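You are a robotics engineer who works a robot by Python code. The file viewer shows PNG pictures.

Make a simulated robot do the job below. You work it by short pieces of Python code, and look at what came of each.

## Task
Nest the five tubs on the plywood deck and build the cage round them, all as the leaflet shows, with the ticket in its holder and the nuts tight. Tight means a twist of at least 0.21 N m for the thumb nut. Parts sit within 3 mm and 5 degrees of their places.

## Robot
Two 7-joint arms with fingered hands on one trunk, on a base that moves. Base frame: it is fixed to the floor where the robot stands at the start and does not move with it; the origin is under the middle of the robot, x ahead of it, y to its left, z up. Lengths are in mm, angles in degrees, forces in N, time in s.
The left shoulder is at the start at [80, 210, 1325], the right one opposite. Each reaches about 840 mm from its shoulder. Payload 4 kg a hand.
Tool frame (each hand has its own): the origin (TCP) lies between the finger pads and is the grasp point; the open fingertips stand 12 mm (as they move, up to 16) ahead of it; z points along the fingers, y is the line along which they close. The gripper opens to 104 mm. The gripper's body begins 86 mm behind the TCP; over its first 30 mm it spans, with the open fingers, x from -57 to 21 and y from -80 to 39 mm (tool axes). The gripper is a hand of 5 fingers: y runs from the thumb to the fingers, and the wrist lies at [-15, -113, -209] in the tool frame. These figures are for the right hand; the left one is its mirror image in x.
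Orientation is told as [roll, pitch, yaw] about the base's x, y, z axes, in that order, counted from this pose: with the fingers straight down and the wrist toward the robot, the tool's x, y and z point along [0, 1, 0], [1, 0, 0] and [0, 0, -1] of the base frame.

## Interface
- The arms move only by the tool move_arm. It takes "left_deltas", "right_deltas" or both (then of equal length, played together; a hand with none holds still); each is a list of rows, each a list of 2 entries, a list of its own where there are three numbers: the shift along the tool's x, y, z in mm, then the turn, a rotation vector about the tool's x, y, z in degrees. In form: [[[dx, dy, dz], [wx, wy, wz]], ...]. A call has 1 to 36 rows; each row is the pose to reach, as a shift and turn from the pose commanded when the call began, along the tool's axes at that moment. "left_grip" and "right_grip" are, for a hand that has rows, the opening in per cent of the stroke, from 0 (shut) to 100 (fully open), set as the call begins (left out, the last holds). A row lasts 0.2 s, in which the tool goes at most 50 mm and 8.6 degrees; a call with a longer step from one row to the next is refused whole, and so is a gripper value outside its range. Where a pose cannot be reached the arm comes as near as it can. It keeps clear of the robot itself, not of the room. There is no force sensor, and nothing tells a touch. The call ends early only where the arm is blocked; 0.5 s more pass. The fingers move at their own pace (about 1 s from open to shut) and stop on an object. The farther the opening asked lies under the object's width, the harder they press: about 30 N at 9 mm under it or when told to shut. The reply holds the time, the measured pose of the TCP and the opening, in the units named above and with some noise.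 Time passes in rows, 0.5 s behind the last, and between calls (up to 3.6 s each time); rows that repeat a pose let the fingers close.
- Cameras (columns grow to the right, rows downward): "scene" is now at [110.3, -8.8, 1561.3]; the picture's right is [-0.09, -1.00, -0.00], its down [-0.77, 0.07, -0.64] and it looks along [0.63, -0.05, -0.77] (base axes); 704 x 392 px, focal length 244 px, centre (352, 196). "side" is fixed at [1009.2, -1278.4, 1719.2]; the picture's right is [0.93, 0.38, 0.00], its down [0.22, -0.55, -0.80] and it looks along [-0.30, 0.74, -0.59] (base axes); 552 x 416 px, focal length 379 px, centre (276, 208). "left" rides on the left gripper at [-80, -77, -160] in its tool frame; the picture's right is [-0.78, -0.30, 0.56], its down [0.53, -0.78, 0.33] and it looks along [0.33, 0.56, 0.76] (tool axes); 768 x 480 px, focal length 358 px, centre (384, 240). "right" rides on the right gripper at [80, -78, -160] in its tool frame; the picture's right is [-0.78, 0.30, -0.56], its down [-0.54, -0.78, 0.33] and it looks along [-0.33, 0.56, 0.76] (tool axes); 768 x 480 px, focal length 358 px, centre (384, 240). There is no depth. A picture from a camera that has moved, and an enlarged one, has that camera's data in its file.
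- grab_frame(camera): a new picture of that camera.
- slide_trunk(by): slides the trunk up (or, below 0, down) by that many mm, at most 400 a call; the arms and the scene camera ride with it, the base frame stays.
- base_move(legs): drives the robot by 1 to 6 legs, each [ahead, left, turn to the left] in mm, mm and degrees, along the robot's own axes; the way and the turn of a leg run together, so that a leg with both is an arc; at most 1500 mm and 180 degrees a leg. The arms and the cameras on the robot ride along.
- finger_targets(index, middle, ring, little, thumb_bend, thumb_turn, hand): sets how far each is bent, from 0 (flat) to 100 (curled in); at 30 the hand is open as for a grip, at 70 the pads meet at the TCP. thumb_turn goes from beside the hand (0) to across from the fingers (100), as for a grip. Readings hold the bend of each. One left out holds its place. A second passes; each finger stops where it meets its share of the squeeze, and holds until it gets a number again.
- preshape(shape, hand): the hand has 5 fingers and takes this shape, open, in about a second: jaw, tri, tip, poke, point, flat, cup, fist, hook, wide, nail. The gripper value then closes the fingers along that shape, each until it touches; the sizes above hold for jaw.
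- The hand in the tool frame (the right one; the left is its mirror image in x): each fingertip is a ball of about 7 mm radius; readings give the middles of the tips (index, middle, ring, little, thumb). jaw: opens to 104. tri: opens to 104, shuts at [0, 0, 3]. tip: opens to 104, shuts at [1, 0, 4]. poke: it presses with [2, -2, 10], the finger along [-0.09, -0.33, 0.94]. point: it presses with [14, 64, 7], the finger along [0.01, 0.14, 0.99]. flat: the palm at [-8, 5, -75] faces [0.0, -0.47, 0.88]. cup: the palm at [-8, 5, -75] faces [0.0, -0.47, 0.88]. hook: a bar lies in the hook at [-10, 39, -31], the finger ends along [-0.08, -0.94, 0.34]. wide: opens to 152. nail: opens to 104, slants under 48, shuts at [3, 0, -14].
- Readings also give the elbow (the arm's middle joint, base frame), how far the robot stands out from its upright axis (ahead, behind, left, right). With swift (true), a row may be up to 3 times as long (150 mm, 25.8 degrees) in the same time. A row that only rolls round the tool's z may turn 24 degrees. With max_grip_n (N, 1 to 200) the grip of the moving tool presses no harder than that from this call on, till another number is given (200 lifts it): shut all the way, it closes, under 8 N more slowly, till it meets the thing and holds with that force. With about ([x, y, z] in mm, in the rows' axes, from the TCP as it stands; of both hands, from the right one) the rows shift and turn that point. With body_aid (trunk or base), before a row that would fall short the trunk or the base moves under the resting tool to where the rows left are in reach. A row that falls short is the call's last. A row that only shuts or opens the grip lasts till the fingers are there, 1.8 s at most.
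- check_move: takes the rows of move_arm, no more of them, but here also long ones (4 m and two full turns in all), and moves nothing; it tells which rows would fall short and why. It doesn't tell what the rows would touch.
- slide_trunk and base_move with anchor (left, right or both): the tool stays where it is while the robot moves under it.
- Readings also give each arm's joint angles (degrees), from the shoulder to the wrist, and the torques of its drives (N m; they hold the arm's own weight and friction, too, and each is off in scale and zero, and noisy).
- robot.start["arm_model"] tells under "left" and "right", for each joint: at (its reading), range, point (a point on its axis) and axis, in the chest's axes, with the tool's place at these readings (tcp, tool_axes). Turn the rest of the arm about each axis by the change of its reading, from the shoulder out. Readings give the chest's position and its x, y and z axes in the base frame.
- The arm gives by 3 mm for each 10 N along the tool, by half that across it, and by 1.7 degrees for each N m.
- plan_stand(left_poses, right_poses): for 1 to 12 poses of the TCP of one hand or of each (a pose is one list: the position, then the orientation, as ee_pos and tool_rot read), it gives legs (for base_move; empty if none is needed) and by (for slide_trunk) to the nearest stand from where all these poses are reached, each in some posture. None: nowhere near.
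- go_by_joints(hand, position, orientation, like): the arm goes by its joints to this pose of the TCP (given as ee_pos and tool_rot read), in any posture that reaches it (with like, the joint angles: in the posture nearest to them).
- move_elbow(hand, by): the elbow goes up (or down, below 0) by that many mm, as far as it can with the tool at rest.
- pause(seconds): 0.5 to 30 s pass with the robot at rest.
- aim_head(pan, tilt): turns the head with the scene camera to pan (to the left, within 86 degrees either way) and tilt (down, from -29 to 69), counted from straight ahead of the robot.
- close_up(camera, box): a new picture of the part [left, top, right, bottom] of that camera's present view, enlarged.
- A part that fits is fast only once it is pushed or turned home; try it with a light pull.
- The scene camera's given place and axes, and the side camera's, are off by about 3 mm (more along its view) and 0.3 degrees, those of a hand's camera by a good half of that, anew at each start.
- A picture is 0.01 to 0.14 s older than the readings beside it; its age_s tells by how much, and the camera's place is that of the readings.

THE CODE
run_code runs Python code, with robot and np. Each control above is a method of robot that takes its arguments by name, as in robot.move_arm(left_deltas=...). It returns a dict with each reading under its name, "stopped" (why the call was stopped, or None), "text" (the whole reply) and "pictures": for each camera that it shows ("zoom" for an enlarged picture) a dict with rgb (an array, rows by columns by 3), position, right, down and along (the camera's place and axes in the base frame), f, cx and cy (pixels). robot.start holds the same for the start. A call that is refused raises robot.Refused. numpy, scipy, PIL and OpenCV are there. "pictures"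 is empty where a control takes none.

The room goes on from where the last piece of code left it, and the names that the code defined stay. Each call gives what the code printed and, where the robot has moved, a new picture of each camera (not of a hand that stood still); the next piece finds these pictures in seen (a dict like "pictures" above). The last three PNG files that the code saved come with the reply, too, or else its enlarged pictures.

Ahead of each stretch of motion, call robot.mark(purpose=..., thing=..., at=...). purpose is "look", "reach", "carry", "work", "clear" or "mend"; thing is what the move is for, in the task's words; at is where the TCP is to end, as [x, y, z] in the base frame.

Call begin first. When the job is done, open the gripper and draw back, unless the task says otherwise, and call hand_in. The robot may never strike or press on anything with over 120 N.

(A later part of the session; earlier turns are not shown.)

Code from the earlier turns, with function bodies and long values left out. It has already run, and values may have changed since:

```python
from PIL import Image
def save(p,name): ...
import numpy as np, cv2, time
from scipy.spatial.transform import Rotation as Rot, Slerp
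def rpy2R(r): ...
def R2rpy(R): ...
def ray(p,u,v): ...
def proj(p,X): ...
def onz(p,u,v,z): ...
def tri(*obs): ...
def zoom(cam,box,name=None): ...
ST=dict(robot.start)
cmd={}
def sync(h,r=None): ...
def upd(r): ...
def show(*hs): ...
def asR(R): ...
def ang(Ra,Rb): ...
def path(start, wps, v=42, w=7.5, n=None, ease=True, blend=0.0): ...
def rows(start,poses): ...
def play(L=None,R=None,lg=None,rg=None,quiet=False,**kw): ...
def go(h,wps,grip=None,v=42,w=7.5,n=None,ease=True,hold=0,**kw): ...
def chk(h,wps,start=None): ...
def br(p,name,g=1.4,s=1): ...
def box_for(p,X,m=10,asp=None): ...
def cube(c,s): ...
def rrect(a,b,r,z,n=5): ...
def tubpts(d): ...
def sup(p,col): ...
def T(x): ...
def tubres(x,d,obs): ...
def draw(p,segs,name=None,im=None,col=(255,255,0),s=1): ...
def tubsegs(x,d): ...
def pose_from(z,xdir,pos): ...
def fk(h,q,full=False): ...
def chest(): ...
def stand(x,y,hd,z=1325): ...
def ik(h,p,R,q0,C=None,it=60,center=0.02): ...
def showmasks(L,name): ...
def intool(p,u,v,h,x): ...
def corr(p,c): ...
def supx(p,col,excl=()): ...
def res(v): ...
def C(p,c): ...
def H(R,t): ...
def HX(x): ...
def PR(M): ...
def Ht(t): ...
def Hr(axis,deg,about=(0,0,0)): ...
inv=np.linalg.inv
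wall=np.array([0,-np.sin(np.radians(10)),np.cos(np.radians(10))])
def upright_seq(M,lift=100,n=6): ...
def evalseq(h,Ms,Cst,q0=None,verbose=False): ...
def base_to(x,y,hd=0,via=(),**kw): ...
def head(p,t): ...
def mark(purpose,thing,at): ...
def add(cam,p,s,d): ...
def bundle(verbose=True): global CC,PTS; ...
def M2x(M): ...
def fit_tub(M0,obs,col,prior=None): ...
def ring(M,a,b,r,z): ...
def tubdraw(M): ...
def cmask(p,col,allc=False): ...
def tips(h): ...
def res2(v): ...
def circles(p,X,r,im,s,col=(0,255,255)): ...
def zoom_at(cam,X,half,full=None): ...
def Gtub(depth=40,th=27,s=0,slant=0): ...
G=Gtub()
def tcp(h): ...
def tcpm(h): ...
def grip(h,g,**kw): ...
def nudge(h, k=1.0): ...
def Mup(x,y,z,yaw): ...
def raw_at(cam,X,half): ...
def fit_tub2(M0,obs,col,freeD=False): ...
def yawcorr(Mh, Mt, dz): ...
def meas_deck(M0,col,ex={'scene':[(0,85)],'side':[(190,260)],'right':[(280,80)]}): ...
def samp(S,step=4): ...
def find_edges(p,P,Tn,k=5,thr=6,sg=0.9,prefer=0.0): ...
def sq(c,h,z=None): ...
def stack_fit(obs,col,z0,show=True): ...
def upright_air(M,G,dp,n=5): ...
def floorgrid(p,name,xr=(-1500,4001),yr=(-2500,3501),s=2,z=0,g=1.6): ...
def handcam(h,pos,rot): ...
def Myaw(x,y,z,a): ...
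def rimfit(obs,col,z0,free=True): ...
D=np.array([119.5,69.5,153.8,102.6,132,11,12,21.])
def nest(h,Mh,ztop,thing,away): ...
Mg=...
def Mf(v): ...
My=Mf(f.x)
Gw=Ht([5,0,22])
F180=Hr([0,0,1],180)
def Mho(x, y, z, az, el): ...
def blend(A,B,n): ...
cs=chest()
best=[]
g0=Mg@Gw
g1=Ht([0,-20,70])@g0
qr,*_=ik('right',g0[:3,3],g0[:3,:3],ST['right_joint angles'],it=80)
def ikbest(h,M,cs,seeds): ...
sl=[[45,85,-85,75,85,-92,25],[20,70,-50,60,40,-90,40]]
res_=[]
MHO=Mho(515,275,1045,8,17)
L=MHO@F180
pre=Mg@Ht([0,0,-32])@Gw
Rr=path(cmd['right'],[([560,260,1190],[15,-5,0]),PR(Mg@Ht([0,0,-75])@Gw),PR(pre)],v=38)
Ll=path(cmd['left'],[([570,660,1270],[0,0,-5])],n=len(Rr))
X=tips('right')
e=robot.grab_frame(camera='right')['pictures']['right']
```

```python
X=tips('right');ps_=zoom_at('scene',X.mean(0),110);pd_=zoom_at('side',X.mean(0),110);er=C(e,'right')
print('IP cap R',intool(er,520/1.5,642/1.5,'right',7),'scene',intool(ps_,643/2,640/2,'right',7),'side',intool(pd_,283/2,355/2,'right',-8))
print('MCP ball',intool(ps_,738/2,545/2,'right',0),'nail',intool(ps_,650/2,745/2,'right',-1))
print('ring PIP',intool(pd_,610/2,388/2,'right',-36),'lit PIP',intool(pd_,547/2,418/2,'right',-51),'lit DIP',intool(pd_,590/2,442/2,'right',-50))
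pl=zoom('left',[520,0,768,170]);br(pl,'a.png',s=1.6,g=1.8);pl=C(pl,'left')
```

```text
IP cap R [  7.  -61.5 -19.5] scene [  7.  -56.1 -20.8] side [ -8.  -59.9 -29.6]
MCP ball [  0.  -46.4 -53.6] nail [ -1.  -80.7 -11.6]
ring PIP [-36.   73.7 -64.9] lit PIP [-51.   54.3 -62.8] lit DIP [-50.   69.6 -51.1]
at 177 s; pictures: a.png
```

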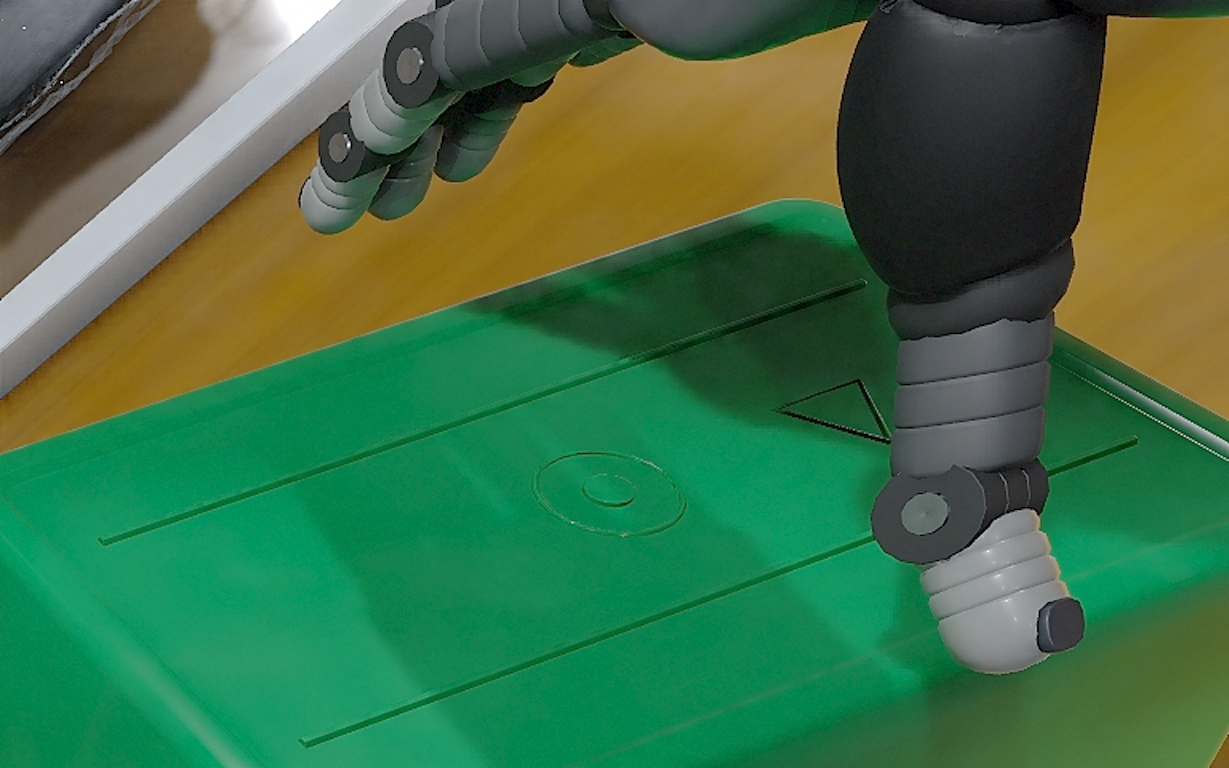

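```python
r=upd(robot.finger_targets(index=4,middle=5,ring=4,little=0,thumb_bend=22,hand='right'))
print(ST['right_bend'],ST['right_fingertips'],ST['right_grip_width'])
pl=zoom('left',[520,0,768,170]);br(pl,'a.png',s=1.6,g=1.8);pl=C(pl,'left')
X=tips('right');pd_=zoom_at('side',X.mean(0),80);im=draw(pd_,[],s=2);circles(pd_,X,7,im,2);Image.fromarray(im).save('b.png')
```

```text
[3.0, 11.0, 4.0, 0.0, 24.0, 100.0] [[11.0, 91.6, -19.1], [-10.7, 91.4, -7.4], [-32.3, 92.8, -19.5], [-53.6, 76.5, -35.6], [-18.2, -62.4, -2.5]] 143.2
at 178 s; pictures: scene, right, side, a.png, b.png
```

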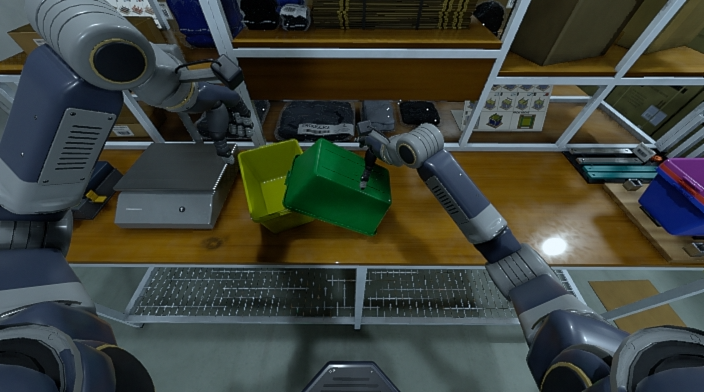

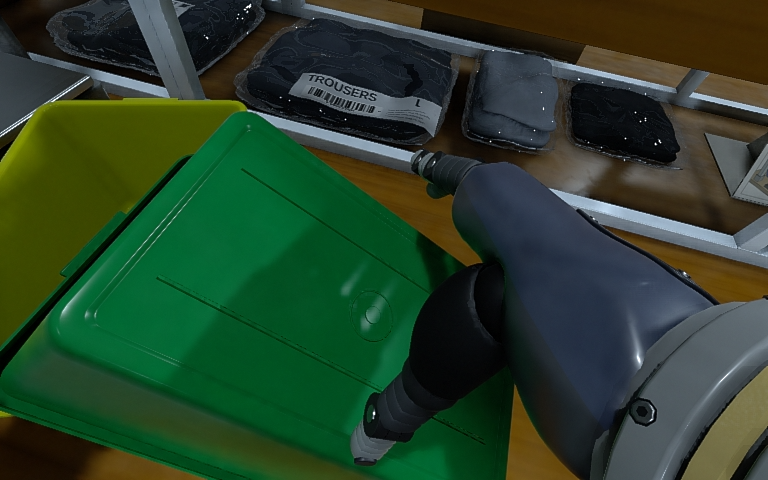

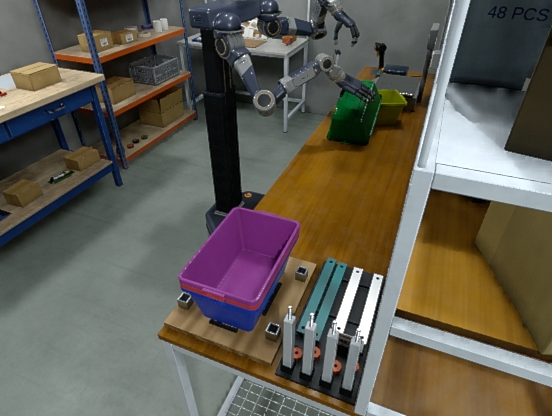

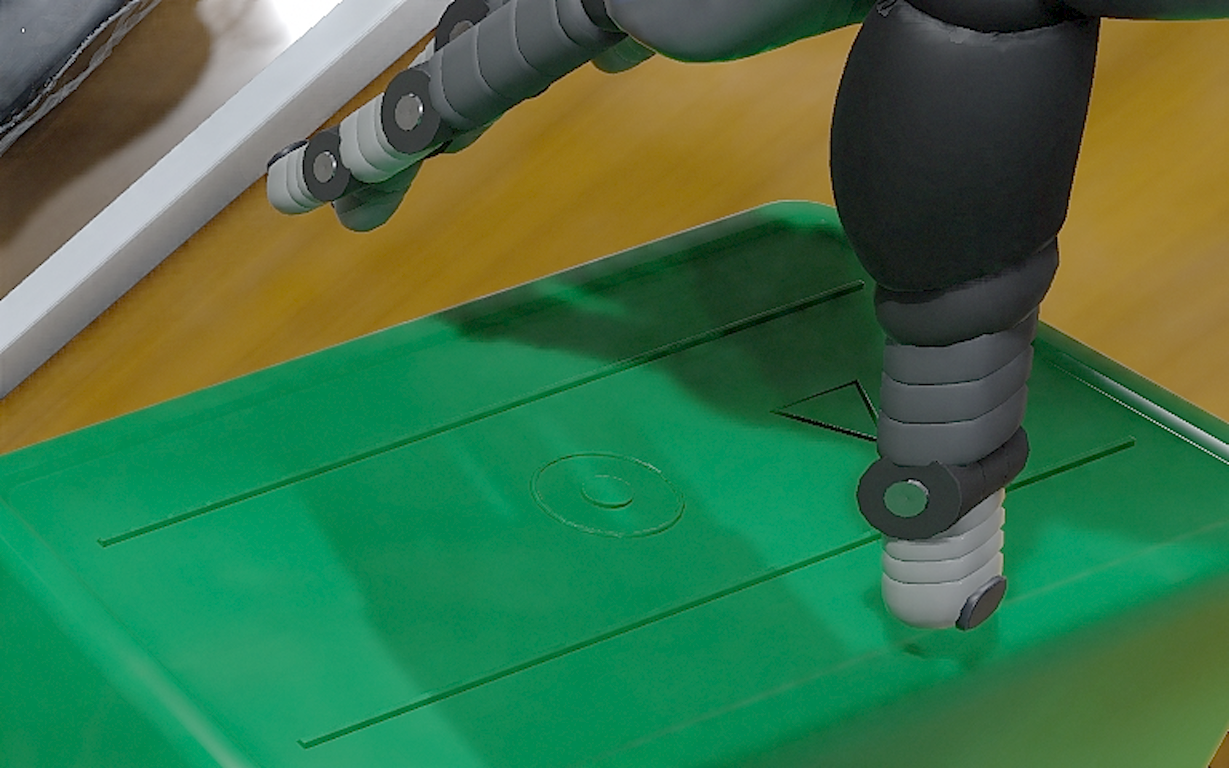

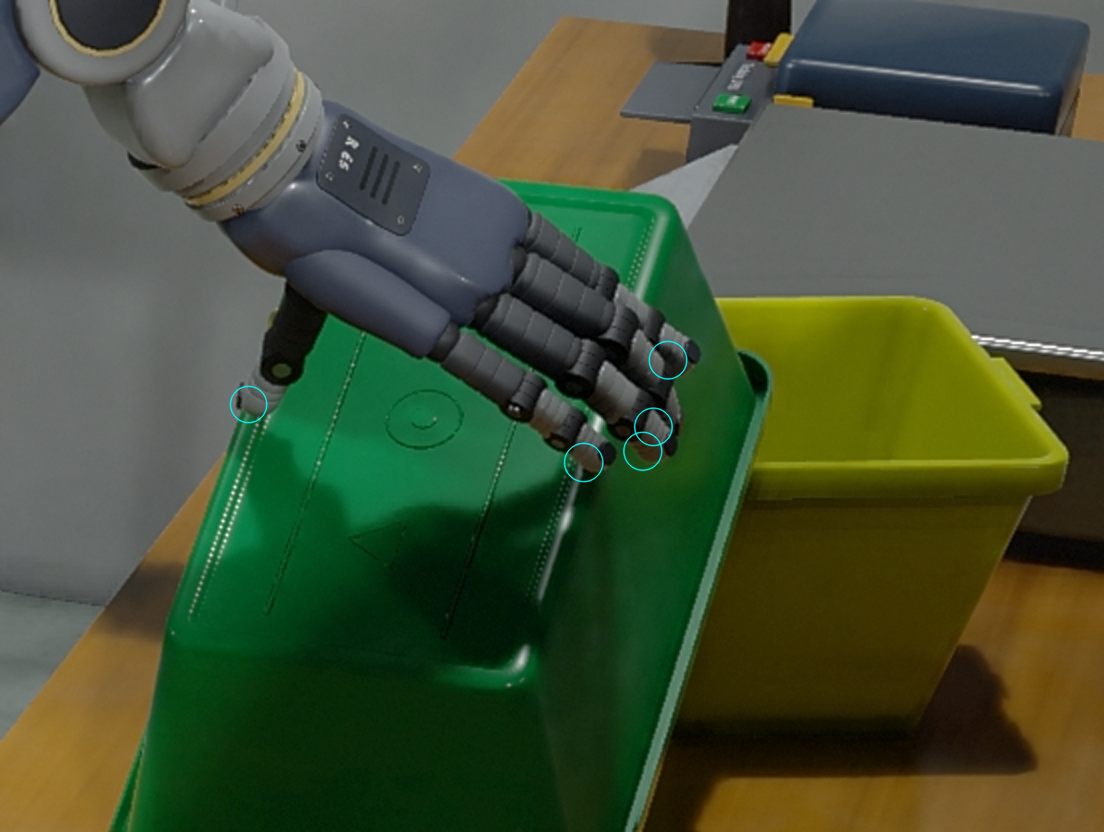

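```python
def Gclamp(side,alpha,psi,hz=55,off=0,gap=0,tip=np.array([-11,59,3.])):
    # side=-1: right hand on the tub's -x end, +1: left hand on its +x end. psi: where the hand points along the wall, 0 = toward the rim, +90 = toward +y of the tub
    sl_=np.radians(11);n=np.array([-side*np.cos(sl_),0,np.sin(sl_)]);wd=np.array([side*np.sin(sl_),0,np.cos(sl_)])
    f=np.cos(np.radians(psi))*wd+np.sin(np.radians(psi))*np.array([0,1,0]);a=np.radians(alpha)
    z=np.cos(a)*n+np.sin(a)*f;y=-np.sin(a)*n+np.cos(a)*f;R=np.c_[np.cross(y,z),y,z]
    P=np.array([side*(120.5+np.tan(sl_)*hz),off,hz])-n*(7+gap);t=tip*[-side,1,1]
    return H(R,P-R@t)
def Mside(x,y,az=0): # lying on its -y wall, opening ahead; x,y = centre of its bottom
    return Mho(x,y,957.5,az,14.5)
Mset=Mside(560,250)
def seqM(): 
    A=Ht([0,-15,70])@Mg;return [Mg,A]+blend(A,Ht([0,0,40])@Mset,3)+[Mset]
out=[]
for al in(15,35,50):
  for psi in(-20,0,20,40,60):
    rr=[]
    for h,side in(('right',-1),('left',1)):
        Gc=Gclamp(side,al,psi);Ms=[m@Gc for m in seqM()]
        q=ikbest(h,Ms[0],cs,[ST[h+'_joint angles'],[40,40,-40,90,0,-40,0]])[1]
        e_=evalseq(h,Ms,cs,q);w=[(m@[15*side,-113,-209,1])[:3] for m in (Ms[0],Ms[-1])]
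        rr.append((float(e_[0]),float(e_[1]),w[0].round().tolist(),w[1].round().tolist()))
    print(al,psi,rr)
```

```text
15 -20 [(28.9, 1.0, [755.0, 121.0, 1114.0], [366.0, -5.0, 981.0]), (27.7, 1.0, [758.0, 561.0, 1373.0], [366.0, 505.0, 981.0])]
15 0 [(0.0, 22.7, [679.0, 118.0, 1123.0], [373.0, -3.0, 905.0]), (85.4, 1.0, [682.0, 555.0, 1380.0], [373.0, 503.0, 905.0])]
15 20 [(0.0, 8.5, [604.0, 125.0, 1107.0], [406.0, -6.0, 836.0]), (251.2, 1.0, [607.0, 566.0, 1367.0], [406.0, 506.0, 836.0])]
15 40 [(58.9, 1.0, [540.0, 140.0, 1068.0], [460.0, -14.0, 782.0]), (348.8, 1.0, [543.0, 594.0, 1335.0], [460.0, 514.0, 782.0])]
15 60 [(119.4, 1.0, [493.0, 161.0, 1010.0], [529.0, -25.0, 750.0]), (147.1, 1.0, [496.0, 634.0, 1289.0], [529.0, 525.0, 750.0])]
35 -20 [(16.9, 1.0, [769.0, 188.0, 1179.0], [341.0, 86.0, 990.0]), (36.9, 1.0, [771.0, 471.0, 1346.0], [341.0, 414.0, 990.0])]
35 0 [(0.0, 23.2, [678.0, 185.0, 1190.0], [350.0, 88.0, 899.0]), (94.8, 1.0, [680.0, 463.0, 1355.0], [350.0, 412.0, 899.0])]
35 20 [(0.0, 13.9, [589.0, 193.0, 1172.0], [388.0, 85.0, 817.0]), (200.3, 1.0, [591.0, 477.0, 1339.0], [388.0, 415.0, 817.0])]
35 40 [(53.1, 1.0, [513.0, 210.0, 1125.0], [452.0, 76.0, 752.0]), (210.6, 1.0, [515.0, 510.0, 1302.0], [452.0, 424.0, 752.0])]
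35 60 [(126.1, 1.0, [458.0, 235.0, 1057.0], [534.0, 63.0, 714.0]), (251.0, 1.0, [460.0, 558.0, 1247.0], [534.0, 437.0, 714.0])]
50 -20 [(13.2, 1.0, [773.0, 251.0, 1212.0], [344.0, 157.0, 994.0]), (54.2, 1.0, [774.0, 411.0, 1307.0], [344.0, 343.0, 994.0])]
50 0 [(0.0, 19.6, [679.0, 248.0, 1224.0], [353.0, 160.0, 900.0]), (102.0, 1.0, [680.0, 403.0, 1316.0], [353.0, 340.0, 900.0])]
50 20 [(28.0, 1.0, [586.0, 256.0, 1204.0], [393.0, 156.0, 814.0]), (211.3, 1.0, [587.0, 417.0, 1300.0], [393.0, 344.0, 814.0])]
50 40 [(47.5, 1.0, [507.0, 274.0, 1156.0], [460.0, 147.0, 747.0]), (290.8, 1.0, [508.0, 452.0, 1261.0], [460.0, 353.0, 747.0])]
50 60 [(124.3, 1.0, [450.0, 300.0, 1085.0], [544.0, 133.0, 707.0]), (252.1, 1.0, [451.0, 502.0, 1204.0], [544.0, 367.0, 707.0])]
at 178 s; pictures: none, as the robot has not moved
```

```python
def Mside2(x,y,az=180,el=14.5,z=957.5): return Mho(x,y,z,az,el)@F180   # lying on its +y wall
def rollseq(Ms,n=3):
    A=Ht([0,-15,70])@Mg;return [Mg,A]+blend(A,Ht([0,0,40])@Ms,n)+[Ms]
seeds={'left':[[45,85,-45,105,65,-105,40],[40,40,-40,90,0,-40,0],[30,60,-100,80,40,0,20],[20,20,0,90,0,-30,-60]],'right':[[22,51,-53,86,37,-67,51],[40,30,-40,90,0,-40,0],[30,60,-100,80,40,0,20],[20,20,0,90,0,-30,-60]]}
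def fast(h,Ms,cs):
    best=None
    for s in seeds[h]:
        q,ep,er,m,pts=ik(h,Ms[0][:3,3],Ms[0][:3,:3],s,cs,it=25,center=.05);sc=m-(ep+3*er)*3
        if best is None or sc>best[0]: best=(sc,q)
    sc,q=best;per=[round(sc)]
    for M in Ms[1:]:
        q,ep,er,m,pts=ik(h,M[:3,3],M[:3,:3],q,cs,it=18,center=.05);per.append(round(m-(ep+3*er)*3))
    return per
t0=time.time()
Ms2=Mside2(700,330)
print(Ms2[:3,:3].round(2).tolist())
for al in(0,20,40):
  for psi in(60,80,100):
    print(al,psi,[fast(h,[m@Gclamp(side,al,psi) for m in rollseq(Ms2)],cs) for h,side in(('right',-1),('left',1))])
print(time.time()-t0)
```

```text
[[0.0, -0.25, -0.97], [1.0, 0.0, 0.0], [0.0, -0.97, 0.25]]
0 60 [[46, 45, 27, 8, -287, -318], [41, 37, 26, 13, -168, -199]]
0 80 [[40, 46, 31, 14, -154, -181], [47, 48, 43, 29, -23, -53]]
0 100 [[15, 39, 18, -183, -628, -616], [49, 47, 38, 31, 24, 26]]
20 60 [[66, 57, 25, 6, -272, -295], [36, 27, 16, 10, -222, -244]]
20 80 [[50, 64, 31, 4, -86, -105], [36, 33, 24, 17, -27, -47]]
20 100 [[39, 36, 21, -96, -543, -525], [44, 38, 40, 26, 20, 25]]
40 60 [[54, 43, 25, 6, -235, -253], [39, 32, 9, 3, -267, -284]]
40 80 [[36, 52, 39, 14, -18, -32], [36, 31, 16, 5, -45, -59]]
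40 100 [[51, 41, 15, 7, 30, 32], [45, 36, 34, 10, 1, 7]]
4.573818206787109
at 178 s; pictures: none, as the robot has not moved
```

```python
for h,side in(('right',-1),('left',1)):
    Ms=[m@Gclamp(side,20,90) for m in rollseq(Mside2(680,330),6)]
    q=ikbest(h,Ms[0],cs,seeds[h])[1];evalseq(h,Ms,cs,q,verbose=True)
for (x,y,az) in((650,330,180),(700,330,180),(750,330,180),(700,300,200),(700,300,160)):
  for dz in(0,120):
    c2=(cs[0]+[0,0,dz],cs[1])
    print(x,y,az,dz,[fast(h,[m@Gclamp(side,25,92) for m in rollseq(Mside2(x,y,az),6)],c2) for h,side in(('right',-1),('left',1))])
```

```text
[635.9 357.  982.9] [109.    5.  -20.2] q [  57.    33.7 -110.5   58.8   40.3   48.6  105.8] err 0.0 0.0 elbow [ 246.9   80.8 1077.7] wrist [456.3 217.6 910.9]
[ 635.9  342.  1052.9] [109.    5.  -20.2] q [  68.2   38.5 -112.7   75.9   40.1   36.9  105.1] err 0.0 0.0 elbow [ 223.4   49.5 1093.7] wrist [456.3 202.6 980.9]
[ 613.8  316.2 1051.7] [ 99.9  20.3 -17.4] q [  75.8   54.1 -121.4   90.6   48.5   20.   113. ] err 0.0 0.0 elbow [ 213.   -10.2 1156.1] wrist [ 434.4  159.3 1043.3]
[ 601.   290.7 1055.8] [ 90.4  35.8 -17.2] q [  69.3   78.8 -128.5   97.4   60.1   15.4  129.2] err 0.0 0.0 elbow [ 258.9  -47.5 1277.7] wrist [ 442.1  121.  1108.9]
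[ 598.7  266.6 1062.4] [ 78.2  51.  -20.9] q [  53.2  104.4 -144.5   95.1   53.4   26.3  167.2] err 0.0 0.0 elbow [ 330.8   -0.7 1414.2] wrist [ 478.4   90.1 1168.4]
[ 606.8  244.9 1067.9] [ 57.3  65.  -34. ] q [  51.6  109.9 -146.    99.2   56.4   20.6  171. ] err 19.3 15.3 elbow [ 331.3   12.  1441.3] wrist [ 471.7   98.8 1189.9]
[ 624.4  226.3 1069.3] [ 11.8  73.2 -72.1] q [  49.1  112.7 -146.   102.2   64.2   12.   171. ] err 41.6 32.0 elbow [ 337.    24.1 1454.9] wrist [ 469.8  117.7 1201.8]
[ 649.4  211.1 1063.7] [ -40.7   67.8 -117.1] q [  44.3  113.6 -146.   102.4   74.4    2.3  171. ] err 64.1 48.3 elbow [ 352.6   40.4 1459.2] wrist [ 479.2  142.5 1206.3]
[ 649.4  211.1 1023.7] [ -40.7   67.8 -117.1] q [  43.6  107.7 -146.    99.    72.2   -0.4  171. ] err 61.1 46.9 elbow [ 363.9   33.8 1430.9] wrist [ 484.9  145.  1179. ]
[ 637.2  561.9 1103.7] [-50.7 -14.7  14. ] q [ 63.5  25.5 -69.3 107.9  41.3 -46.   38.2] err 0.0 0.0 elbow [ 207.2  773.7 1048.9] wrist [ 459.4  694.2 1191.9]
[ 637.2  546.9 1173.7] [-50.7 -14.7  14. ] q [ 52.3  35.8 -60.2 113.   38.  -55.5  53.1] err 0.0 0.0 elbow [ 257.7  798.5 1073.6] wrist [ 459.4  679.2 1261.9]
[ 632.   528.7 1156.8] [-49.1   2.8  18.6] q [ 43.3  42.7 -56.7 110.3  37.8 -71.2  72.1] err 0.0 0.0 elbow [ 299.9  801.8 1095. ] wrist [ 476.8  653.8 1287.8]
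[ 630.   511.  1140.6] [-46.   20.2  24.1] q [ 36.8  51.  -55.9 103.1  45.4 -81.7  87.3] err 0.0 0.0 elbow [ 340.2  804.2 1125.3] wrist [ 509.6  633.6 1306. ]
[ 631.2  494.  1124.1] [-40.4  37.1  31.6] q [ 32.1  58.7 -57.6  92.2  57.5 -86.8  98.9] err 0.0 0.0 elbow [ 372.7  803.1 1158.1] wrist [ 554.1  619.1 1312. ]
[ 635.3  477.9 1106.3] [-29.2  52.9  44.4] q [ 27.6  65.  -60.8  78.4  71.6 -88.6 106. ] err 0.0 0.0 elbow [ 398.4  795.1 1187.6] wrist [ 605.8  610.3 1302.5]
[ 641.6  462.9 1086.4] [-4.3 65.4 70.7] q [ 21.8  69.2 -64.   61.5  85.5 -90.6 108.8] err 0.0 0.0 elbow [ 419.8  775.3 1208.2] wrist [ 659.3  606.6 1276. ]
[ 649.4  448.9 1063.7] [ 40.7  67.8 117.1] q [ 13.2  71.1 -64.7  40.2  96.8 -95.4 107.9] err 0.0 0.0 elbow [ 438.5  737.3 1217.7] wrist [ 709.   606.7 1232.4]
[ 649.4  448.9 1023.7] [ 40.7  67.8 117.1] q [ 12.   68.4 -66.7  36.3  96.6 -92.1 103.5] err 0.0 0.0 elbow [ 435.3  730.7 1205.4] wrist [ 709.   606.7 1192.4]
650 330 180 0 [[32, 32, 25, 25, 28, 35, 37, 17, 19], [39, 33, 33, 30, 22, 20, 20, 19, 24]]
650 330 180 120 [[-6, 42, 23, 17, 5, -105, -309, 29, 23], [56, 45, 42, 43, 28, 19, 13, 13, 19]]
700 330 180 0 [[32, 32, 27, 29, 33, 41, 35, 12, 14], [39, 33, 35, 32, 25, 22, 21, 18, 22]]
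700 330 180 120 [[-6, 42, 25, 19, 5, -128, -341, -21, -56], [56, 45, 44, 43, 30, 21, 18, 14, -11]]
750 330 180 0 [[32, 32, 29, 29, 4, -190, -418, -645, -88], [39, 33, 36, 34, 27, 24, 22, -26, -42]]
750 330 180 120 [[-6, 42, 27, 20, 4, -155, -377, -136, -169], [56, 45, 46, 44, 32, 24, 24, -93, -128]]
700 300 200 0 [[32, 32, 26, 17, -22, -260, -497, -731, -714], [39, 33, 33, 33, 24, 19, 18, 20, 25]]
700 300 200 120 [[-6, 42, 25, 15, 1, -219, -449, -663, -662], [56, 45, 43, 46, 38, 28, 23, 21, 27]]
700 300 160 0 [[32, 32, 25, 14, 19, 30, 38, 23, 26], [39, 33, 37, 32, 26, 23, 19, -138, -152]]
700 300 160 120 [[-6, 42, 25, 19, 14, -36, -222, 39, 37], [56, 45, 45, 39, 26, 21, 8, -198, -231]]
at 178 s; pictures: none, as the robot has not moved
```

```python
def track(h,Ms,cs,q,n=2,verbose=False):
    per=[];prev=None
    for M in Ms:
        sub=[M] if prev is None else blend(prev,M,max(n,int(ang(prev[:3,:3],M[:3,:3])/20)));prev=M;w=99
        for m in sub:
            q,ep,er,mg,pts=ik(h,m[:3,3],m[:3,:3],q,cs,it=14,center=.05);w=min(w,mg-(ep+3*er)*3)
        per.append(round(w))
        if verbose: print(M[:3,3],q,'elbow',pts[3],'wrist',pts[5],round(w))
    return per,q
GR=Gclamp(-1,25,84,48);GL=Gclamp(1,25,90,48)
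Ms=[m@GR for m in rollseq(Mside2(660,330),6)]
for s in seeds['right']+[[10,0,10,60,0,30,0],[0,10,-10,60,90,60,0],[0,10,-10,60,-90,-60,120]]:
    q,ep,er,m,pts=ik('right',Ms[0][:3,3],Ms[0][:3,:3],s,cs,it=40,center=.05);print(q,round(ep,1),pts[3],track('right',Ms,cs,q,1)[0])
```

```text
[ 44.4   1.3 -43.9  70.8 129.  -36.3 -22. ] 0.0 [ 153.8  231.  1023. ] [35, 57, 49, 44, 26, 15, 9, 2, 6]
[ 36.1   1.1 -35.2  70.8 128.5 -36.5 -21.8] 0.0 [ 153.8  232.3 1023. ] [36, 57, 49, 43, 24, 12, 7, 1, 6]
[  62.9   37.2 -116.4   70.9   54.4   37.5   96.2] 0.0 [ 238.6   59.7 1089.8] [32, 33, 27, 29, 34, 43, 30, 7, 9]
[ -7.2   0.9   9.2  70.8 126.8 -37.1 -21. ] 0.0 [ 153.9  236.9 1023. ] [37, 56, 49, 38, 14, 3, 4, 1, 6]
[-103.   -16.8   81.4   70.9   -6.8   28.6  132.3] 0.0 [ 169.7  144.  1037. ] [4, 9, 8, 8, 2, -135, -319, -525, -522]
[-105.   -20.3   78.2   70.9    4.9   28.5  124.7] 0.0 [ 177.9  126.2 1043.4] [2, 8, 8, 8, 2, -135, -319, -525, -522]
[-105.   -20.4   78.1   70.9    5.1   28.5  124.6] 0.0 [ 178.1  125.9 1043.6] [2, 8, 8, 8, 2, -135, -319, -525, -522]
at 178 s; pictures: none, as the robot has not moved
```

```python
HB=[([-15,20,-88],18),([-45,15,-82],13),([-45,-15,-105],16),([-15,-55,-135],34),([-15,-80,-168],40),([-15,-113,-209],48),([80,-78,-160],26),([-43,57,-19],8),([-46,40,-50],9),([0,-60,2],9)]
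def bench_clear(h,M):
    s=1 if h=='right' else -1;out=[]
    for p,r in HB:
        X=(M@[p[0]*s,p[1],p[2],1])[:3];out.append(np.hypot(max(0,497-X[0]),max(0,X[2]-891))-r)
    return np.round(out)
q0r=[44,1,-44,71,129,-36,-22]
for al,psi,hz,off in((25,90,45,-8),(32,92,42,-8),(32,88,42,-8),(40,92,42,-8)):
    GR=Gclamp(-1,al,psi,hz,off);print(al,psi,bench_clear('right',Mg@GR),(Mg@GR@[-15,-113,-209,1])[:3])
    for (x,y,az) in((650,330,180),(640,300,165),(660,300,195)):
        Ms2=Mside2(x,y,az);GL=Gclamp(1,25,92,hz,off)
        Mr_=[m@GR for m in rollseq(Ms2,5)];Ml_=[m@GL for m in rollseq(Ms2,5)]
        pr_,qr_=track('right',Mr_,cs,ik('right',Mr_[0][:3,3],Mr_[0][:3,:3],q0r,cs)[0],1);pl_,ql_=track('left',Ml_,cs,ik('left',Ml_[0][:3,3],Ml_[0][:3,:3],[63,25,-69,108,41,-46,38],cs)[0],1)
        pk=[Ht([0,0,60])@Ms2@Ht(wall*60)@G,Ms2@Ht(wall*60)@G,Ms2@G]
        print('  ',x,y,az,pr_,pl_,'qr',qr_,'ql',ql_)
pk=[Ht([0,0,60])@Mside2(650,330)@Ht(wall*60)@G,Mside2(650,330)@Ht(wall*60)@G,Mside2(650,330)@G];print(R2rpy(pk[2][:3,:3]),pk[2][:3,3])
for h in('left','right'):
    for q7 in(-140,140):
        q=ik(h,pk[0][:3,3],pk[0][:3,:3],[50,85,-85,90,85,-92,q7],cs)[0];print(h,track(h,pk,cs,q,verbose=True)[0])
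```

```text
25 90 [ 41.  20.  13.  19.   7.  21. 111.  42.  30. 101.] [437.5 234.4 926.9]
   650 330 180 [23, 43, 47, 38, 17, 7, 3, 8] [36, 30, 32, 24, 17, 15, 14, 19] qr [  34.    69.5  -64.7   36.9   86.3 -106.5   85.1] ql [ 13.3  63.2 -57.5  49.1  82.  -95.6 111.4]
   640 300 165 [23, 43, 46, 37, 17, 4, 5, 13] [36, 30, 34, 24, 18, 16, 12, 13] qr [  52.3   62.6  -68.5   61.1   88.9 -102.1  104.5] ql [ -5.5  74.8 -54.9  14.5  81.6 -99.3  85.3]
   660 300 195 [23, 43, 49, 34, 16, 8, -65, -80] [36, 30, 31, 25, 17, 14, 16, 21] qr [  17.5   79.2  -53.9    3.    68.8 -106.8   55. ] ql [ 11.2  50.4 -45.2  66.7  66.1 -94.  133.4]
32 92 [ 44.  23.  17.  22.  14.  34. 116.  45.  33. 105.] [425.7 265.7 931.2]
   650 330 180 [13, 39, 42, 36, 19, 8, 3, 10] [36, 30, 32, 24, 17, 15, 14, 19] qr [  35.1   68.7  -65.2   45.4   81.  -104.9   89.8] ql [ 12.6  63.4 -57.   47.9  81.7 -95.6 110.8]
   640 300 165 [13, 39, 42, 32, 20, 5, 6, 14] [36, 30, 34, 24, 18, 16, 12, 9] qr [  51.6   64.3  -71.2   65.8   85.2 -100.6  108.4] ql [ -7.   75.6 -53.9  11.4  80.7 -99.   83.8]
   660 300 195 [13, 39, 44, 39, 19, 10, -3, -17] [36, 30, 31, 25, 17, 15, 16, 21] qr [  15.3   79.8  -55.6    3.    66.7 -104.7   54.4] ql [ 10.9  50.8 -45.   65.7  66.1 -93.8 132.9]
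32 88 [ 49.  29.  24.  34.  27.  44. 129.  46.  36. 112.] [424.7 259.7 948.2]
   650 330 180 [28, 52, 41, 37, 18, 8, 3, 9] [36, 30, 32, 24, 17, 15, 14, 19] qr [  31.3   71.4  -68.2   37.9   84.1 -106.2   88.3] ql [ 12.6  63.4 -57.   47.9  81.7 -95.6 110.8]
   640 300 165 [28, 52, 40, 33, 17, 5, 6, 13] [36, 30, 34, 24, 18, 16, 12, 9] qr [  48.7   66.9  -73.4   60.1   89.  -101.7  107.8] ql [ -7.   75.6 -53.9  11.4  80.7 -99.   83.8]
   660 300 195 [28, 52, 42, 36, 18, 9, -40, -53] [36, 30, 31, 25, 17, 15, 16, 21] qr [  14.3   79.9  -58.5    3.    67.9 -105.6   56.6] ql [ 10.9  50.8 -45.   65.7  66.1 -93.8 132.9]
40 92 [ 47.  27.  22.  30.  25.  48. 127.  45.  35. 111.] [416.3 300.7 942.9]
   650 330 180 [22, 34, 39, 32, 23, 12, 6, 13] [36, 30, 32, 24, 17, 15, 14, 19] qr [  35.2   71.2  -72.4   51.1   81.1 -102.5   95.2] ql [ 12.6  63.4 -57.   47.9  81.7 -95.6 110.8]
   640 300 165 [22, 34, 38, 29, 22, 9, 5, 14] [36, 30, 34, 24, 18, 16, 12, 9] qr [  49.    66.6  -74.1   68.5   81.7 -101.   113.1] ql [ -7.   75.6 -53.9  11.4  80.7 -99.   83.8]
   660 300 195 [22, 34, 40, 37, 22, 12, 6, 11] [36, 30, 31, 25, 17, 15, 16, 21] qr [  20.5   76.9  -65.7   20.5   71.5 -104.    64.3] ql [ 10.9  50.8 -45.   65.7  66.1 -93.8 132.9]
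[ -0.   38.5 180. ] [ 579.8  330.  1067.1]
[ 525.2  330.  1152. ] [-11.9  96.9 -86.4  70.1  93.9 -95.6 -97.6] elbow [ 464.5  613.8 1358. ] wrist [ 483.8  315.1 1386.4] 19
[ 525.2  330.  1092. ] [-11.5  90.7 -90.4  71.4  89.4 -89.7 -97. ] elbow [ 466.8  615.3 1327.1] wrist [ 483.8  315.1 1326.4] 22
[ 579.8  330.  1067.1] [ -13.2   87.3  -90.4   58.8   86.5  -87.9 -107.9] elbow [ 465.2  606.7 1309.4] wrist [ 538.3  315.1 1301.5] 26
left [19, 22, 26]
[ 525.2  330.  1152. ] [ -94.8   87.7   76.2   77.5  -84.6 -101.4  171. ] elbow [ 124.2  358.9 1306.3] wrist [ 407.6  286.5 1375.9] -510
[ 525.2  330.  1092. ] [-95.7  84.4  82.   79.  -80.6 -95.  171. ] elbow [ 119.6  360.9 1291. ] wrist [ 409.4  290.4 1329. ] -517
[ 579.8  330.  1067.1] [-85.9  85.8  86.5  70.2 -80.  -88.5 171. ] elbow [ 170.1  356.  1300.1] wrist [ 463.8  292.6 1311.8] -512
left [-510, -517, -512]
[ 525.2  330.  1152. ] [  33.5   99.1  -83.5  103.6   99.   -93.5 -109.1] elbow [ 405.    55.4 1368.8] wrist [ 483.8  345.1 1386.3] 21
[ 525.2  330.  1092. ] [  33.3   92.9  -91.6  105.    91.1  -87.2 -108.4] elbow [ 408.    54.4 1339.6] wrist [ 483.8  345.1 1326.3] 25
[ 579.8  330.  1067.1] [  29.7   89.4  -93.9   92.5   87.9  -85.4 -117.1] elbow [ 419.4   69.7 1321.8] wrist [ 538.5  345.1 1301.5] 29
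right [21, 25, 29]
[ 525.2  330.  1152. ] [-71.3  95.9  81.1 103.7 -97.1 -96.  146.8] elbow [ 245.7  525.1 1351.1] wrist [ 483.9  345.  1386.3] 19
[ 525.2  330.  1092. ] [-71.6  91.6  90.6 105.  -90.5 -87.8 146.6] elbow [ 244.4  526.7 1331.8] wrist [ 483.9  345.  1326.3] 23
[ 579.8  330.  1067.1] [-62.7  89.1  93.7  92.5 -88.2 -85.1 150.1] elbow [ 288.7  511.5 1319.8] wrist [ 538.5  345.  1301.5] 22
right [19, 23, 22]
at 178 s; pictures: none, as the robot has not moved
```

```python
from scipy.spatial import ConvexHull
def handpts(h,op=100):
    u=op/100.;mix=lambda a,b:np.array(a,float)*(1-u)+np.array(b,float)*u
    P=[]
    def seg(a,b,r,n=3):
        for t in np.linspace(0,1,n): P.append((np.array(a)*(1-t)+np.array(b)*t,r))
    for x,dz,dy in((6,0,0),(-11,0,2),(-28,-2,0)):
        pip=mix([x,27+dy,-38+dz],[x,55+dy,-45+dz]);dip=mix([x,16,-12+dz],[x,61,-15+dz]);tip=mix([x,7,4+dz],[x,59,3+dz])
        seg([x,28,-84],pip,10);seg(pip,dip,8);seg(dip,tip,7,2)
    seg([-45,17,-80],mix([-44,22,-46],[-44,38,-49]),9);seg(mix([-44,22,-46],[-44,38,-49]),mix([-42,10,-12],[-43,57,-19]),7.5)
    ip=mix([0,-18,-19],[0,-50,-21]);mc=mix([0,-24,-52],[0,-40,-52])
    seg([5,-22,-90],mc,15);seg(mc,ip,10);seg(ip,mix([0,-8,3],[0,-60,2]),8,2)
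    for x in(5,-15,-40): seg([x,20,-88],[x*.6-6,-35,-120],17)
    P+=[(np.array(p,float),r) for p,r in HB[3:7]]+[(np.array([45,-88,-172.]),12)]
    X=np.array([p for p,r in P])*[1 if h=='right' else -1,1,1];return X,np.array([r for p,r in P])
def hull(X): return ConvexHull(X).equations
def boxh(lo,hi): return hull(np.array([[x,y,z] for x in(lo[0],hi[0]) for y in(lo[1],hi[1]) for z in(lo[2],hi[2])]))
def xf(M,X): return np.asarray(X,float)@M[:3,:3].T+M[:3,3]
def tubhulls(M): return [hull(xf(M,np.vstack([rrect(120,70,12,0),rrect(145,94,14,132)]))),hull(xf(M,tubpts(D)[20:]))]
BENCH=boxh([497,-850,850],[1945,1690,891])
def clear(h,poses,obs,op=100):
    X,r=handpts(h,op);out={}
    for n,hs in obs.items():
        d=[]
        for p,R in poses:
            W=X@R.T+p;d.append(min(((W@e[:,:3].T+e[:,3]).max(1)-r).min() for e in hs))
        out[n]=(round(min(d),1),int(np.argmin(d)),len(d))
    return out
def GC(side,gap): return Gclamp(-1,38,90,42,-8,gap) if side<0 else Gclamp(1,30,92,42,-8,gap)
obs={'green':tubhulls(Mg),'yellow':tubhulls(My),'bench':[BENCH]}
preR=Mg@GC(-1,22);preL=Mg@GC(1,22)
print(preR[:3,3],R2rpy(preR[:3,:3]),preL[:3,3],R2rpy(preL[:3,:3]))
mR=blend(tcp('right'),preR,3)
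wR=[(cmd['right'][0]+[-5,-25,35],None),([625,300,1120],mR[0][:3,:3]),([590,275,1050],mR[1][:3,:3]),PR(Ht([-8,-22,8])@preR),PR(preR)]
wL=[PR(Ht([-10,30,40])@preL),PR(preL)]
pR=path(cmd['right'],wR,v=32,w=7);pL=path(cmd['left'],wL,n=len(pR))
print(len(pR),clear('right',pR,obs),clear('left',pL,obs))
Mset=Mside2(650,315)
RS=rollseq(Mset,5)
chk('right',wR+[PR(m@GC(-1,-5)) for m in RS]);chk('left',wL+[PR(m@GC(1,-5)) for m in RS])
for h,side in(('right',-1),('left',1)): print(clear(h,[PR(m@GC(side,0)) for m in RS],{'yellow':obs['yellow'],'bench':[BENCH]}),clear(h,[PR(Mg@GC(side,0))],{'green':obs['green']}))
hy=tubhulls(My)
print([round(min((xf(m,tubpts(D))@e[:,:3].T+e[:,3]).max(1).min() for e in hy)) for m in RS],[round(xf(m,tubpts(D))[:,2].min()) for m in RS])
```

```text
[635.5 347.5 993.5] [106.6  10.5 -37.5] [ 632.3  563.8 1120.4] [-53.8 -22.3  21.2]
16 {'green': (np.float64(16.8), 15, 16), 'yellow': (np.float64(88.5), 0, 16), 'bench': (np.float64(15.8), 15, 16)} {'green': (np.float64(22.6), 15, 16), 'yellow': (np.float64(64.7), 15, 16), 'bench': (np.float64(197.5), 15, 16)}
every row is in reach
right fingertips at the last pose, as now bent (base frame): [[636.0, 153.0, 957.0], [611.0, 157.0, 956.0], [595.0, 143.0, 966.0], [580.0, 136.0, 994.0], [616.0, 253.0, 1077.0]]
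every row is in reach
left fingertips at the last pose, as now bent (base frame): [[631.0, 432.0, 988.0], [614.0, 436.0, 991.0], [599.0, 442.0, 995.0], [588.0, 458.0, 1003.0], [633.0, 395.0, 1061.0]]
{'yellow': (np.float64(131.0), 0, 8), 'bench': (np.float64(23.1), 0, 8)} {'green': (np.float64(0.6), 0, 1)}
{'yellow': (np.float64(8.2), 7, 8), 'bench': (np.float64(73.8), 7, 8)} {'green': (np.float64(0.6), 0, 1)}
[14, 82, 11, -21, 37, 73, 97, 97] [891, 961, 917, 890, 886, 902, 928, 888]
at 178 s; pictures: scene, side
```

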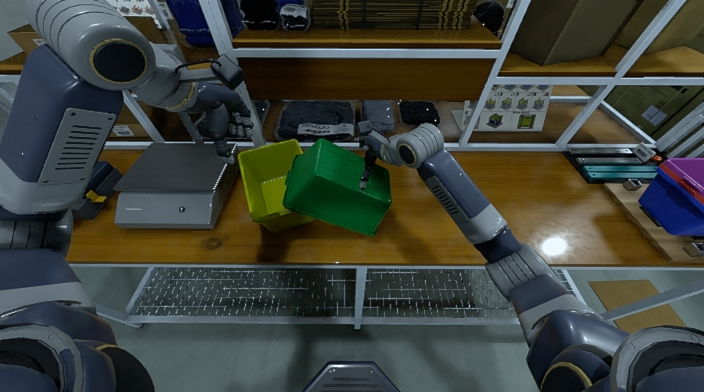

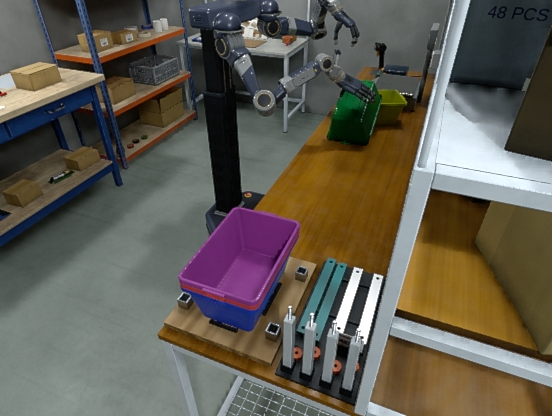

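```python
Mset=Mside2(650,275,z=960);cg=np.array([0,0,60.])
def at_center(R,c): return H(R,np.array(c)-R@cg)
def rollpath(M0):
    sl_=Slerp([0,1],Rot.from_matrix([M0[:3,:3],Mset[:3,:3]]));c0=xf(M0,cg);c1=xf(Mset,cg)
    W=[(0,c0+[0,-3,25]),(0.03,c0+[0,-20,70]),(.22,[680,385,1112]),(.48,[652,330,1085]),(.75,[618,292,1040]),(.95,c1+[3,2,30]),(1,c1+[0,0,14])]
    return [at_center(sl_(u).as_matrix(),c) for u,c in W]
RS=rollpath(Mg);dense=[H(R,p) for p,R in path(PR(Mg),[PR(m) for m in RS],v=20,w=5)]
def tubdense(M): 
    P=tubpts(D);Q=np.vstack([samp(np.vstack([P[i:i+20],P[i:i+1]]),10)[0] for i in(0,20,40)]+[P[60:]]);return xf(M,Q)
print([round(min((tubdense(m)@e[:,:3].T+e[:,3]).max(1).min() for e in hy)) for m in dense]);print([round(tubdense(m)[:,2].min()) for m in dense])
chk('right',wR+[PR(m@GC(-1,-5)) for m in RS+[Mset]]);chk('left',wL+[PR(m@GC(1,-5)) for m in RS+[Mset]])
for h,side in(('right',-1),('left',1)): print(clear(h,[PR(m@GC(side,g)) for m in dense+[Mset] for g in(0,25)],{'yellow':obs['yellow'],'bench':[BENCH]}))
mark('mend','green tub',(Mg@GC(-1,0))[:3,3])
play(L=pL,R=pR,lg=100,rg=68)
nudge('right',.7);nudge('left',.7)
for h in('left','right'): print(ST[h+'_bend'],ST[h+'_fingertips'],xf(inv(Mg),tips(h)))
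```

```text
[11, 25, 36, 47, 49, 46, 44, 41, 37, 28, 23, 20, 21, 28, 32, 42, 53, 65, 80, 95, 108, 117, 121, 124, 127, 128]
[903, 923, 942, 961, 959, 957, 956, 956, 950, 943, 938, 933, 930, 928, 922, 918, 915, 913, 912, 911, 911, 911, 911, 911, 907, 905]
every row is in reach
right fingertips at the last pose, as now bent (base frame): [[636.0, 113.0, 959.0], [612.0, 117.0, 959.0], [595.0, 103.0, 969.0], [580.0, 96.0, 997.0], [616.0, 213.0, 1080.0]]
every row is in reach
left fingertips at the last pose, as now bent (base frame): [[631.0, 392.0, 990.0], [614.0, 396.0, 994.0], [599.0, 402.0, 998.0], [588.0, 418.0, 1006.0], [633.0, 355.0, 1063.0]]
{'yellow': (np.float64(132.2), 0, 54), 'bench': (np.float64(26.7), 1, 54)}
{'yellow': (np.float64(22.2), 53, 54), 'bench': (np.float64(75.1), 53, 54)}
left pos [632.7, 563.9, 1120.7] rot [-53.6, -22.1, 20.9] w 103.2 | cmd [ 632.3  563.8 1120.4] [-53.8 -22.3  21.2] q [66.4, 11.9, -68.1, 113.0, 32.5, -41.1, 31.5] elbow [174.5, 713.1, 1027.3]
right pos [634.5, 348.3, 992.9] rot [106.6, 10.7, -37.7] w 105.2 | cmd [635.5 347.5 993.5] [106.6  10.5 -37.5] q [82.5, -18.6, -64.2, 74.4, 119.2, -38.2, -32.5] elbow [138.9, 332.7, 1042.4]
[31.0, 30.0, 30.0, 30.0, 30.0, 97.0] [[-6.2, 57.1, 2.6], [10.4, 58.5, 4.6], [27.2, 59.8, 0.4], [42.1, 57.4, -18.8], [-0.5, -60.4, 2.9]] [[ 153.3   -9.9   19.6]
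 [ 155.4   -7.1   36. ]
 [ 162.9   -7.5   51.7]
 [ 181.   -18.6   63.7]
 [  97.7 -111.5   39.8]]
[31.0, 30.0, 30.0, 31.0, 30.0, 97.0] [[5.4, 58.7, 2.8], [-10.6, 59.3, 4.7], [-27.4, 58.3, -0.1], [-43.2, 56.7, -19.0], [0.1, -60.3, 2.2]] [[-153.8   -9.5   21.3]
 [-155.8   -7.9   37.3]
 [-162.1  -11.7   53.2]
 [-178.7  -24.6   66. ]
 [ -83.  -103.4   40.3]]
at 182 s; pictures: scene, right, left, side
```

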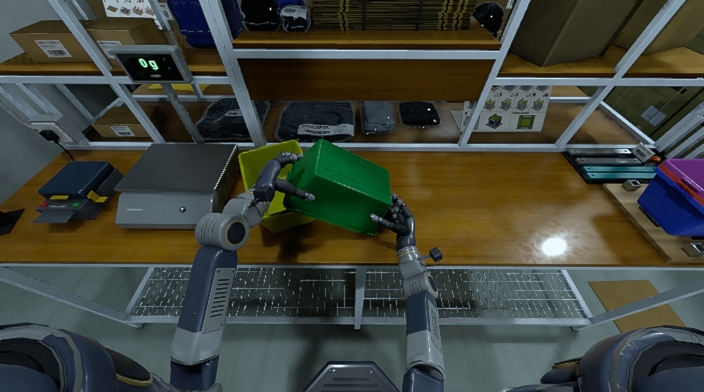

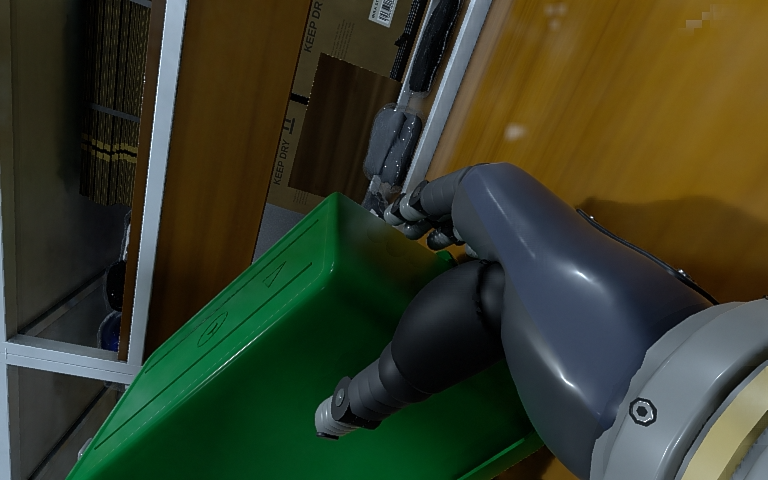

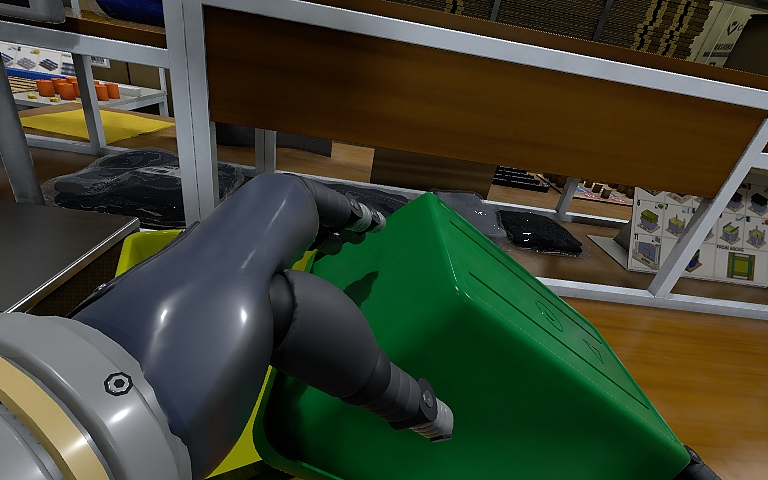

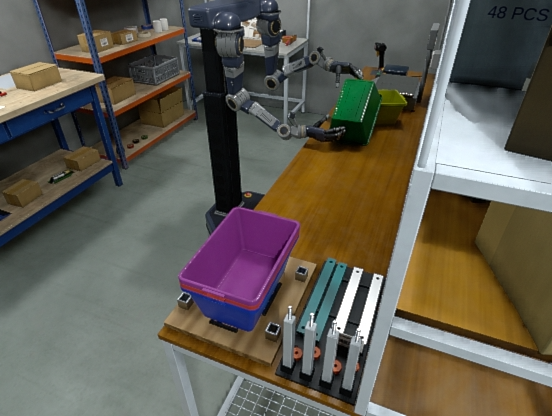

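```python
def GC2(side,gap):
    M=Gclamp(-1,38,90,50,-6,gap) if side<0 else Gclamp(1,30,92,50,-6,gap)
    return Hr([0,1,0],-4*side,xf(M,[11*side,59,4]))@M
mark('reach','green tub',(Mg@GC2(-1,0))[:3,3])
def both(Ms,gap,v=20,w=5,start=None,**kw):
    d=[H(R,p) for p,R in path(PR(start),[PR(m) for m in Ms],v=v,w=w)]
    return play(L=[PR(m@GC2(1,gap)) for m in d],R=[PR(m@GC2(-1,gap)) for m in d],**kw)
play(L=[PR(Mg@GC2(1,g)) for g in(14,7,2,-2,-4.5)],R=[PR(Mg@GC2(-1,g)) for g in(14,7,2,-2,-4.5)])
def rep():
    for h in('left','right'): print(h,ST[h+'_bend'],ST[h+'_fingertips'][:3],'defl',(np.array(ST[h+'_ee_pos'])-cmd[h][0])@cmd[h][1])
rep()
mark('carry','green tub',(Mset@GC2(-1,0))[:3,3])
both(RS[:1],-4.5,v=9,start=Mg);rep()
a=raw_at('scene',[690,470,1050],200);b=raw_at('side',[690,470,1050],200)
draw(C(a,'scene'),tubdraw(RS[0]),'a.png',s=1.6);draw(C(b,'side'),tubdraw(RS[0]),'b.png',s=1.6)
```

```text
left pos [635.7, 550.4, 1098.2] rot [-57.8, -21.3, 23.1] w 103.3 | cmd [ 634.6  548.6 1098.6] [-57.7 -20.7  22.5] q [71.3, 6.2, -73.1, 109.4, 34.9, -35.1, 26.2] elbow [159.9, 689.3, 1025.2]
right pos [638.6, 371.7, 996.6] rot [109.8, 12.8, -37.2] w 105.5 | cmd [638.  373.6 996.7] [109.9  12.9 -36.7] q [85.9, -21.7, -68.1, 72.1, 121.5, -38.5, -34.8] elbow [142.6, 352.3, 1048.7]
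left [30.0, 29.0, 30.0, 30.0, 30.0, 97.0] [[-5.7, 57.3, 3.0], [11.0, 60.6, 3.2], [27.2, 59.8, 0.4]] defl [ 1.4  1.5 -0.5]
right [30.0, 29.0, 30.0, 31.0, 33.0, 97.0] [[6.3, 58.9, 1.7], [-11.1, 60.9, 2.6], [-27.1, 59.7, 0.3]] defl [ 0.7  1.6 -1. ]
left pos [635.4, 546.1, 1122.5] rot [-57.7, -21.2, 22.8] w 101.6 | cmd [ 634.6  545.6 1123.6] [-57.7 -20.7  22.5] q [64.5, 11.1, -69.5, 112.3, 29.1, -37.7, 37.2] elbow [171.8, 706.6, 1030.3]
right pos [639.1, 371.2, 1022.7] rot [109.8, 12.8, -36.9] w 102.7 | cmd [ 638.   370.6 1021.7] [109.9  12.9 -36.7] q [81.5, -21.4, -66.5, 78.2, 118.9, -34.5, -29.8] elbow [135.0, 351.8, 1050.2]
left [31.0, 31.0, 30.0, 30.0, 30.0, 97.0] [[-5.7, 57.3, 3.0], [11.2, 58.6, 4.1], [27.2, 59.8, 0.4]] defl [1.2 0.5 0.6]
right [31.0, 31.0, 30.0, 31.0, 33.0, 97.0] [[5.9, 57.7, 2.4], [-11.3, 56.4, 4.0], [-27.1, 59.7, 0.3]] defl [0.7 0.3 1.4]
at 185 s; pictures: scene, right, left, side, a.png, b.png
```

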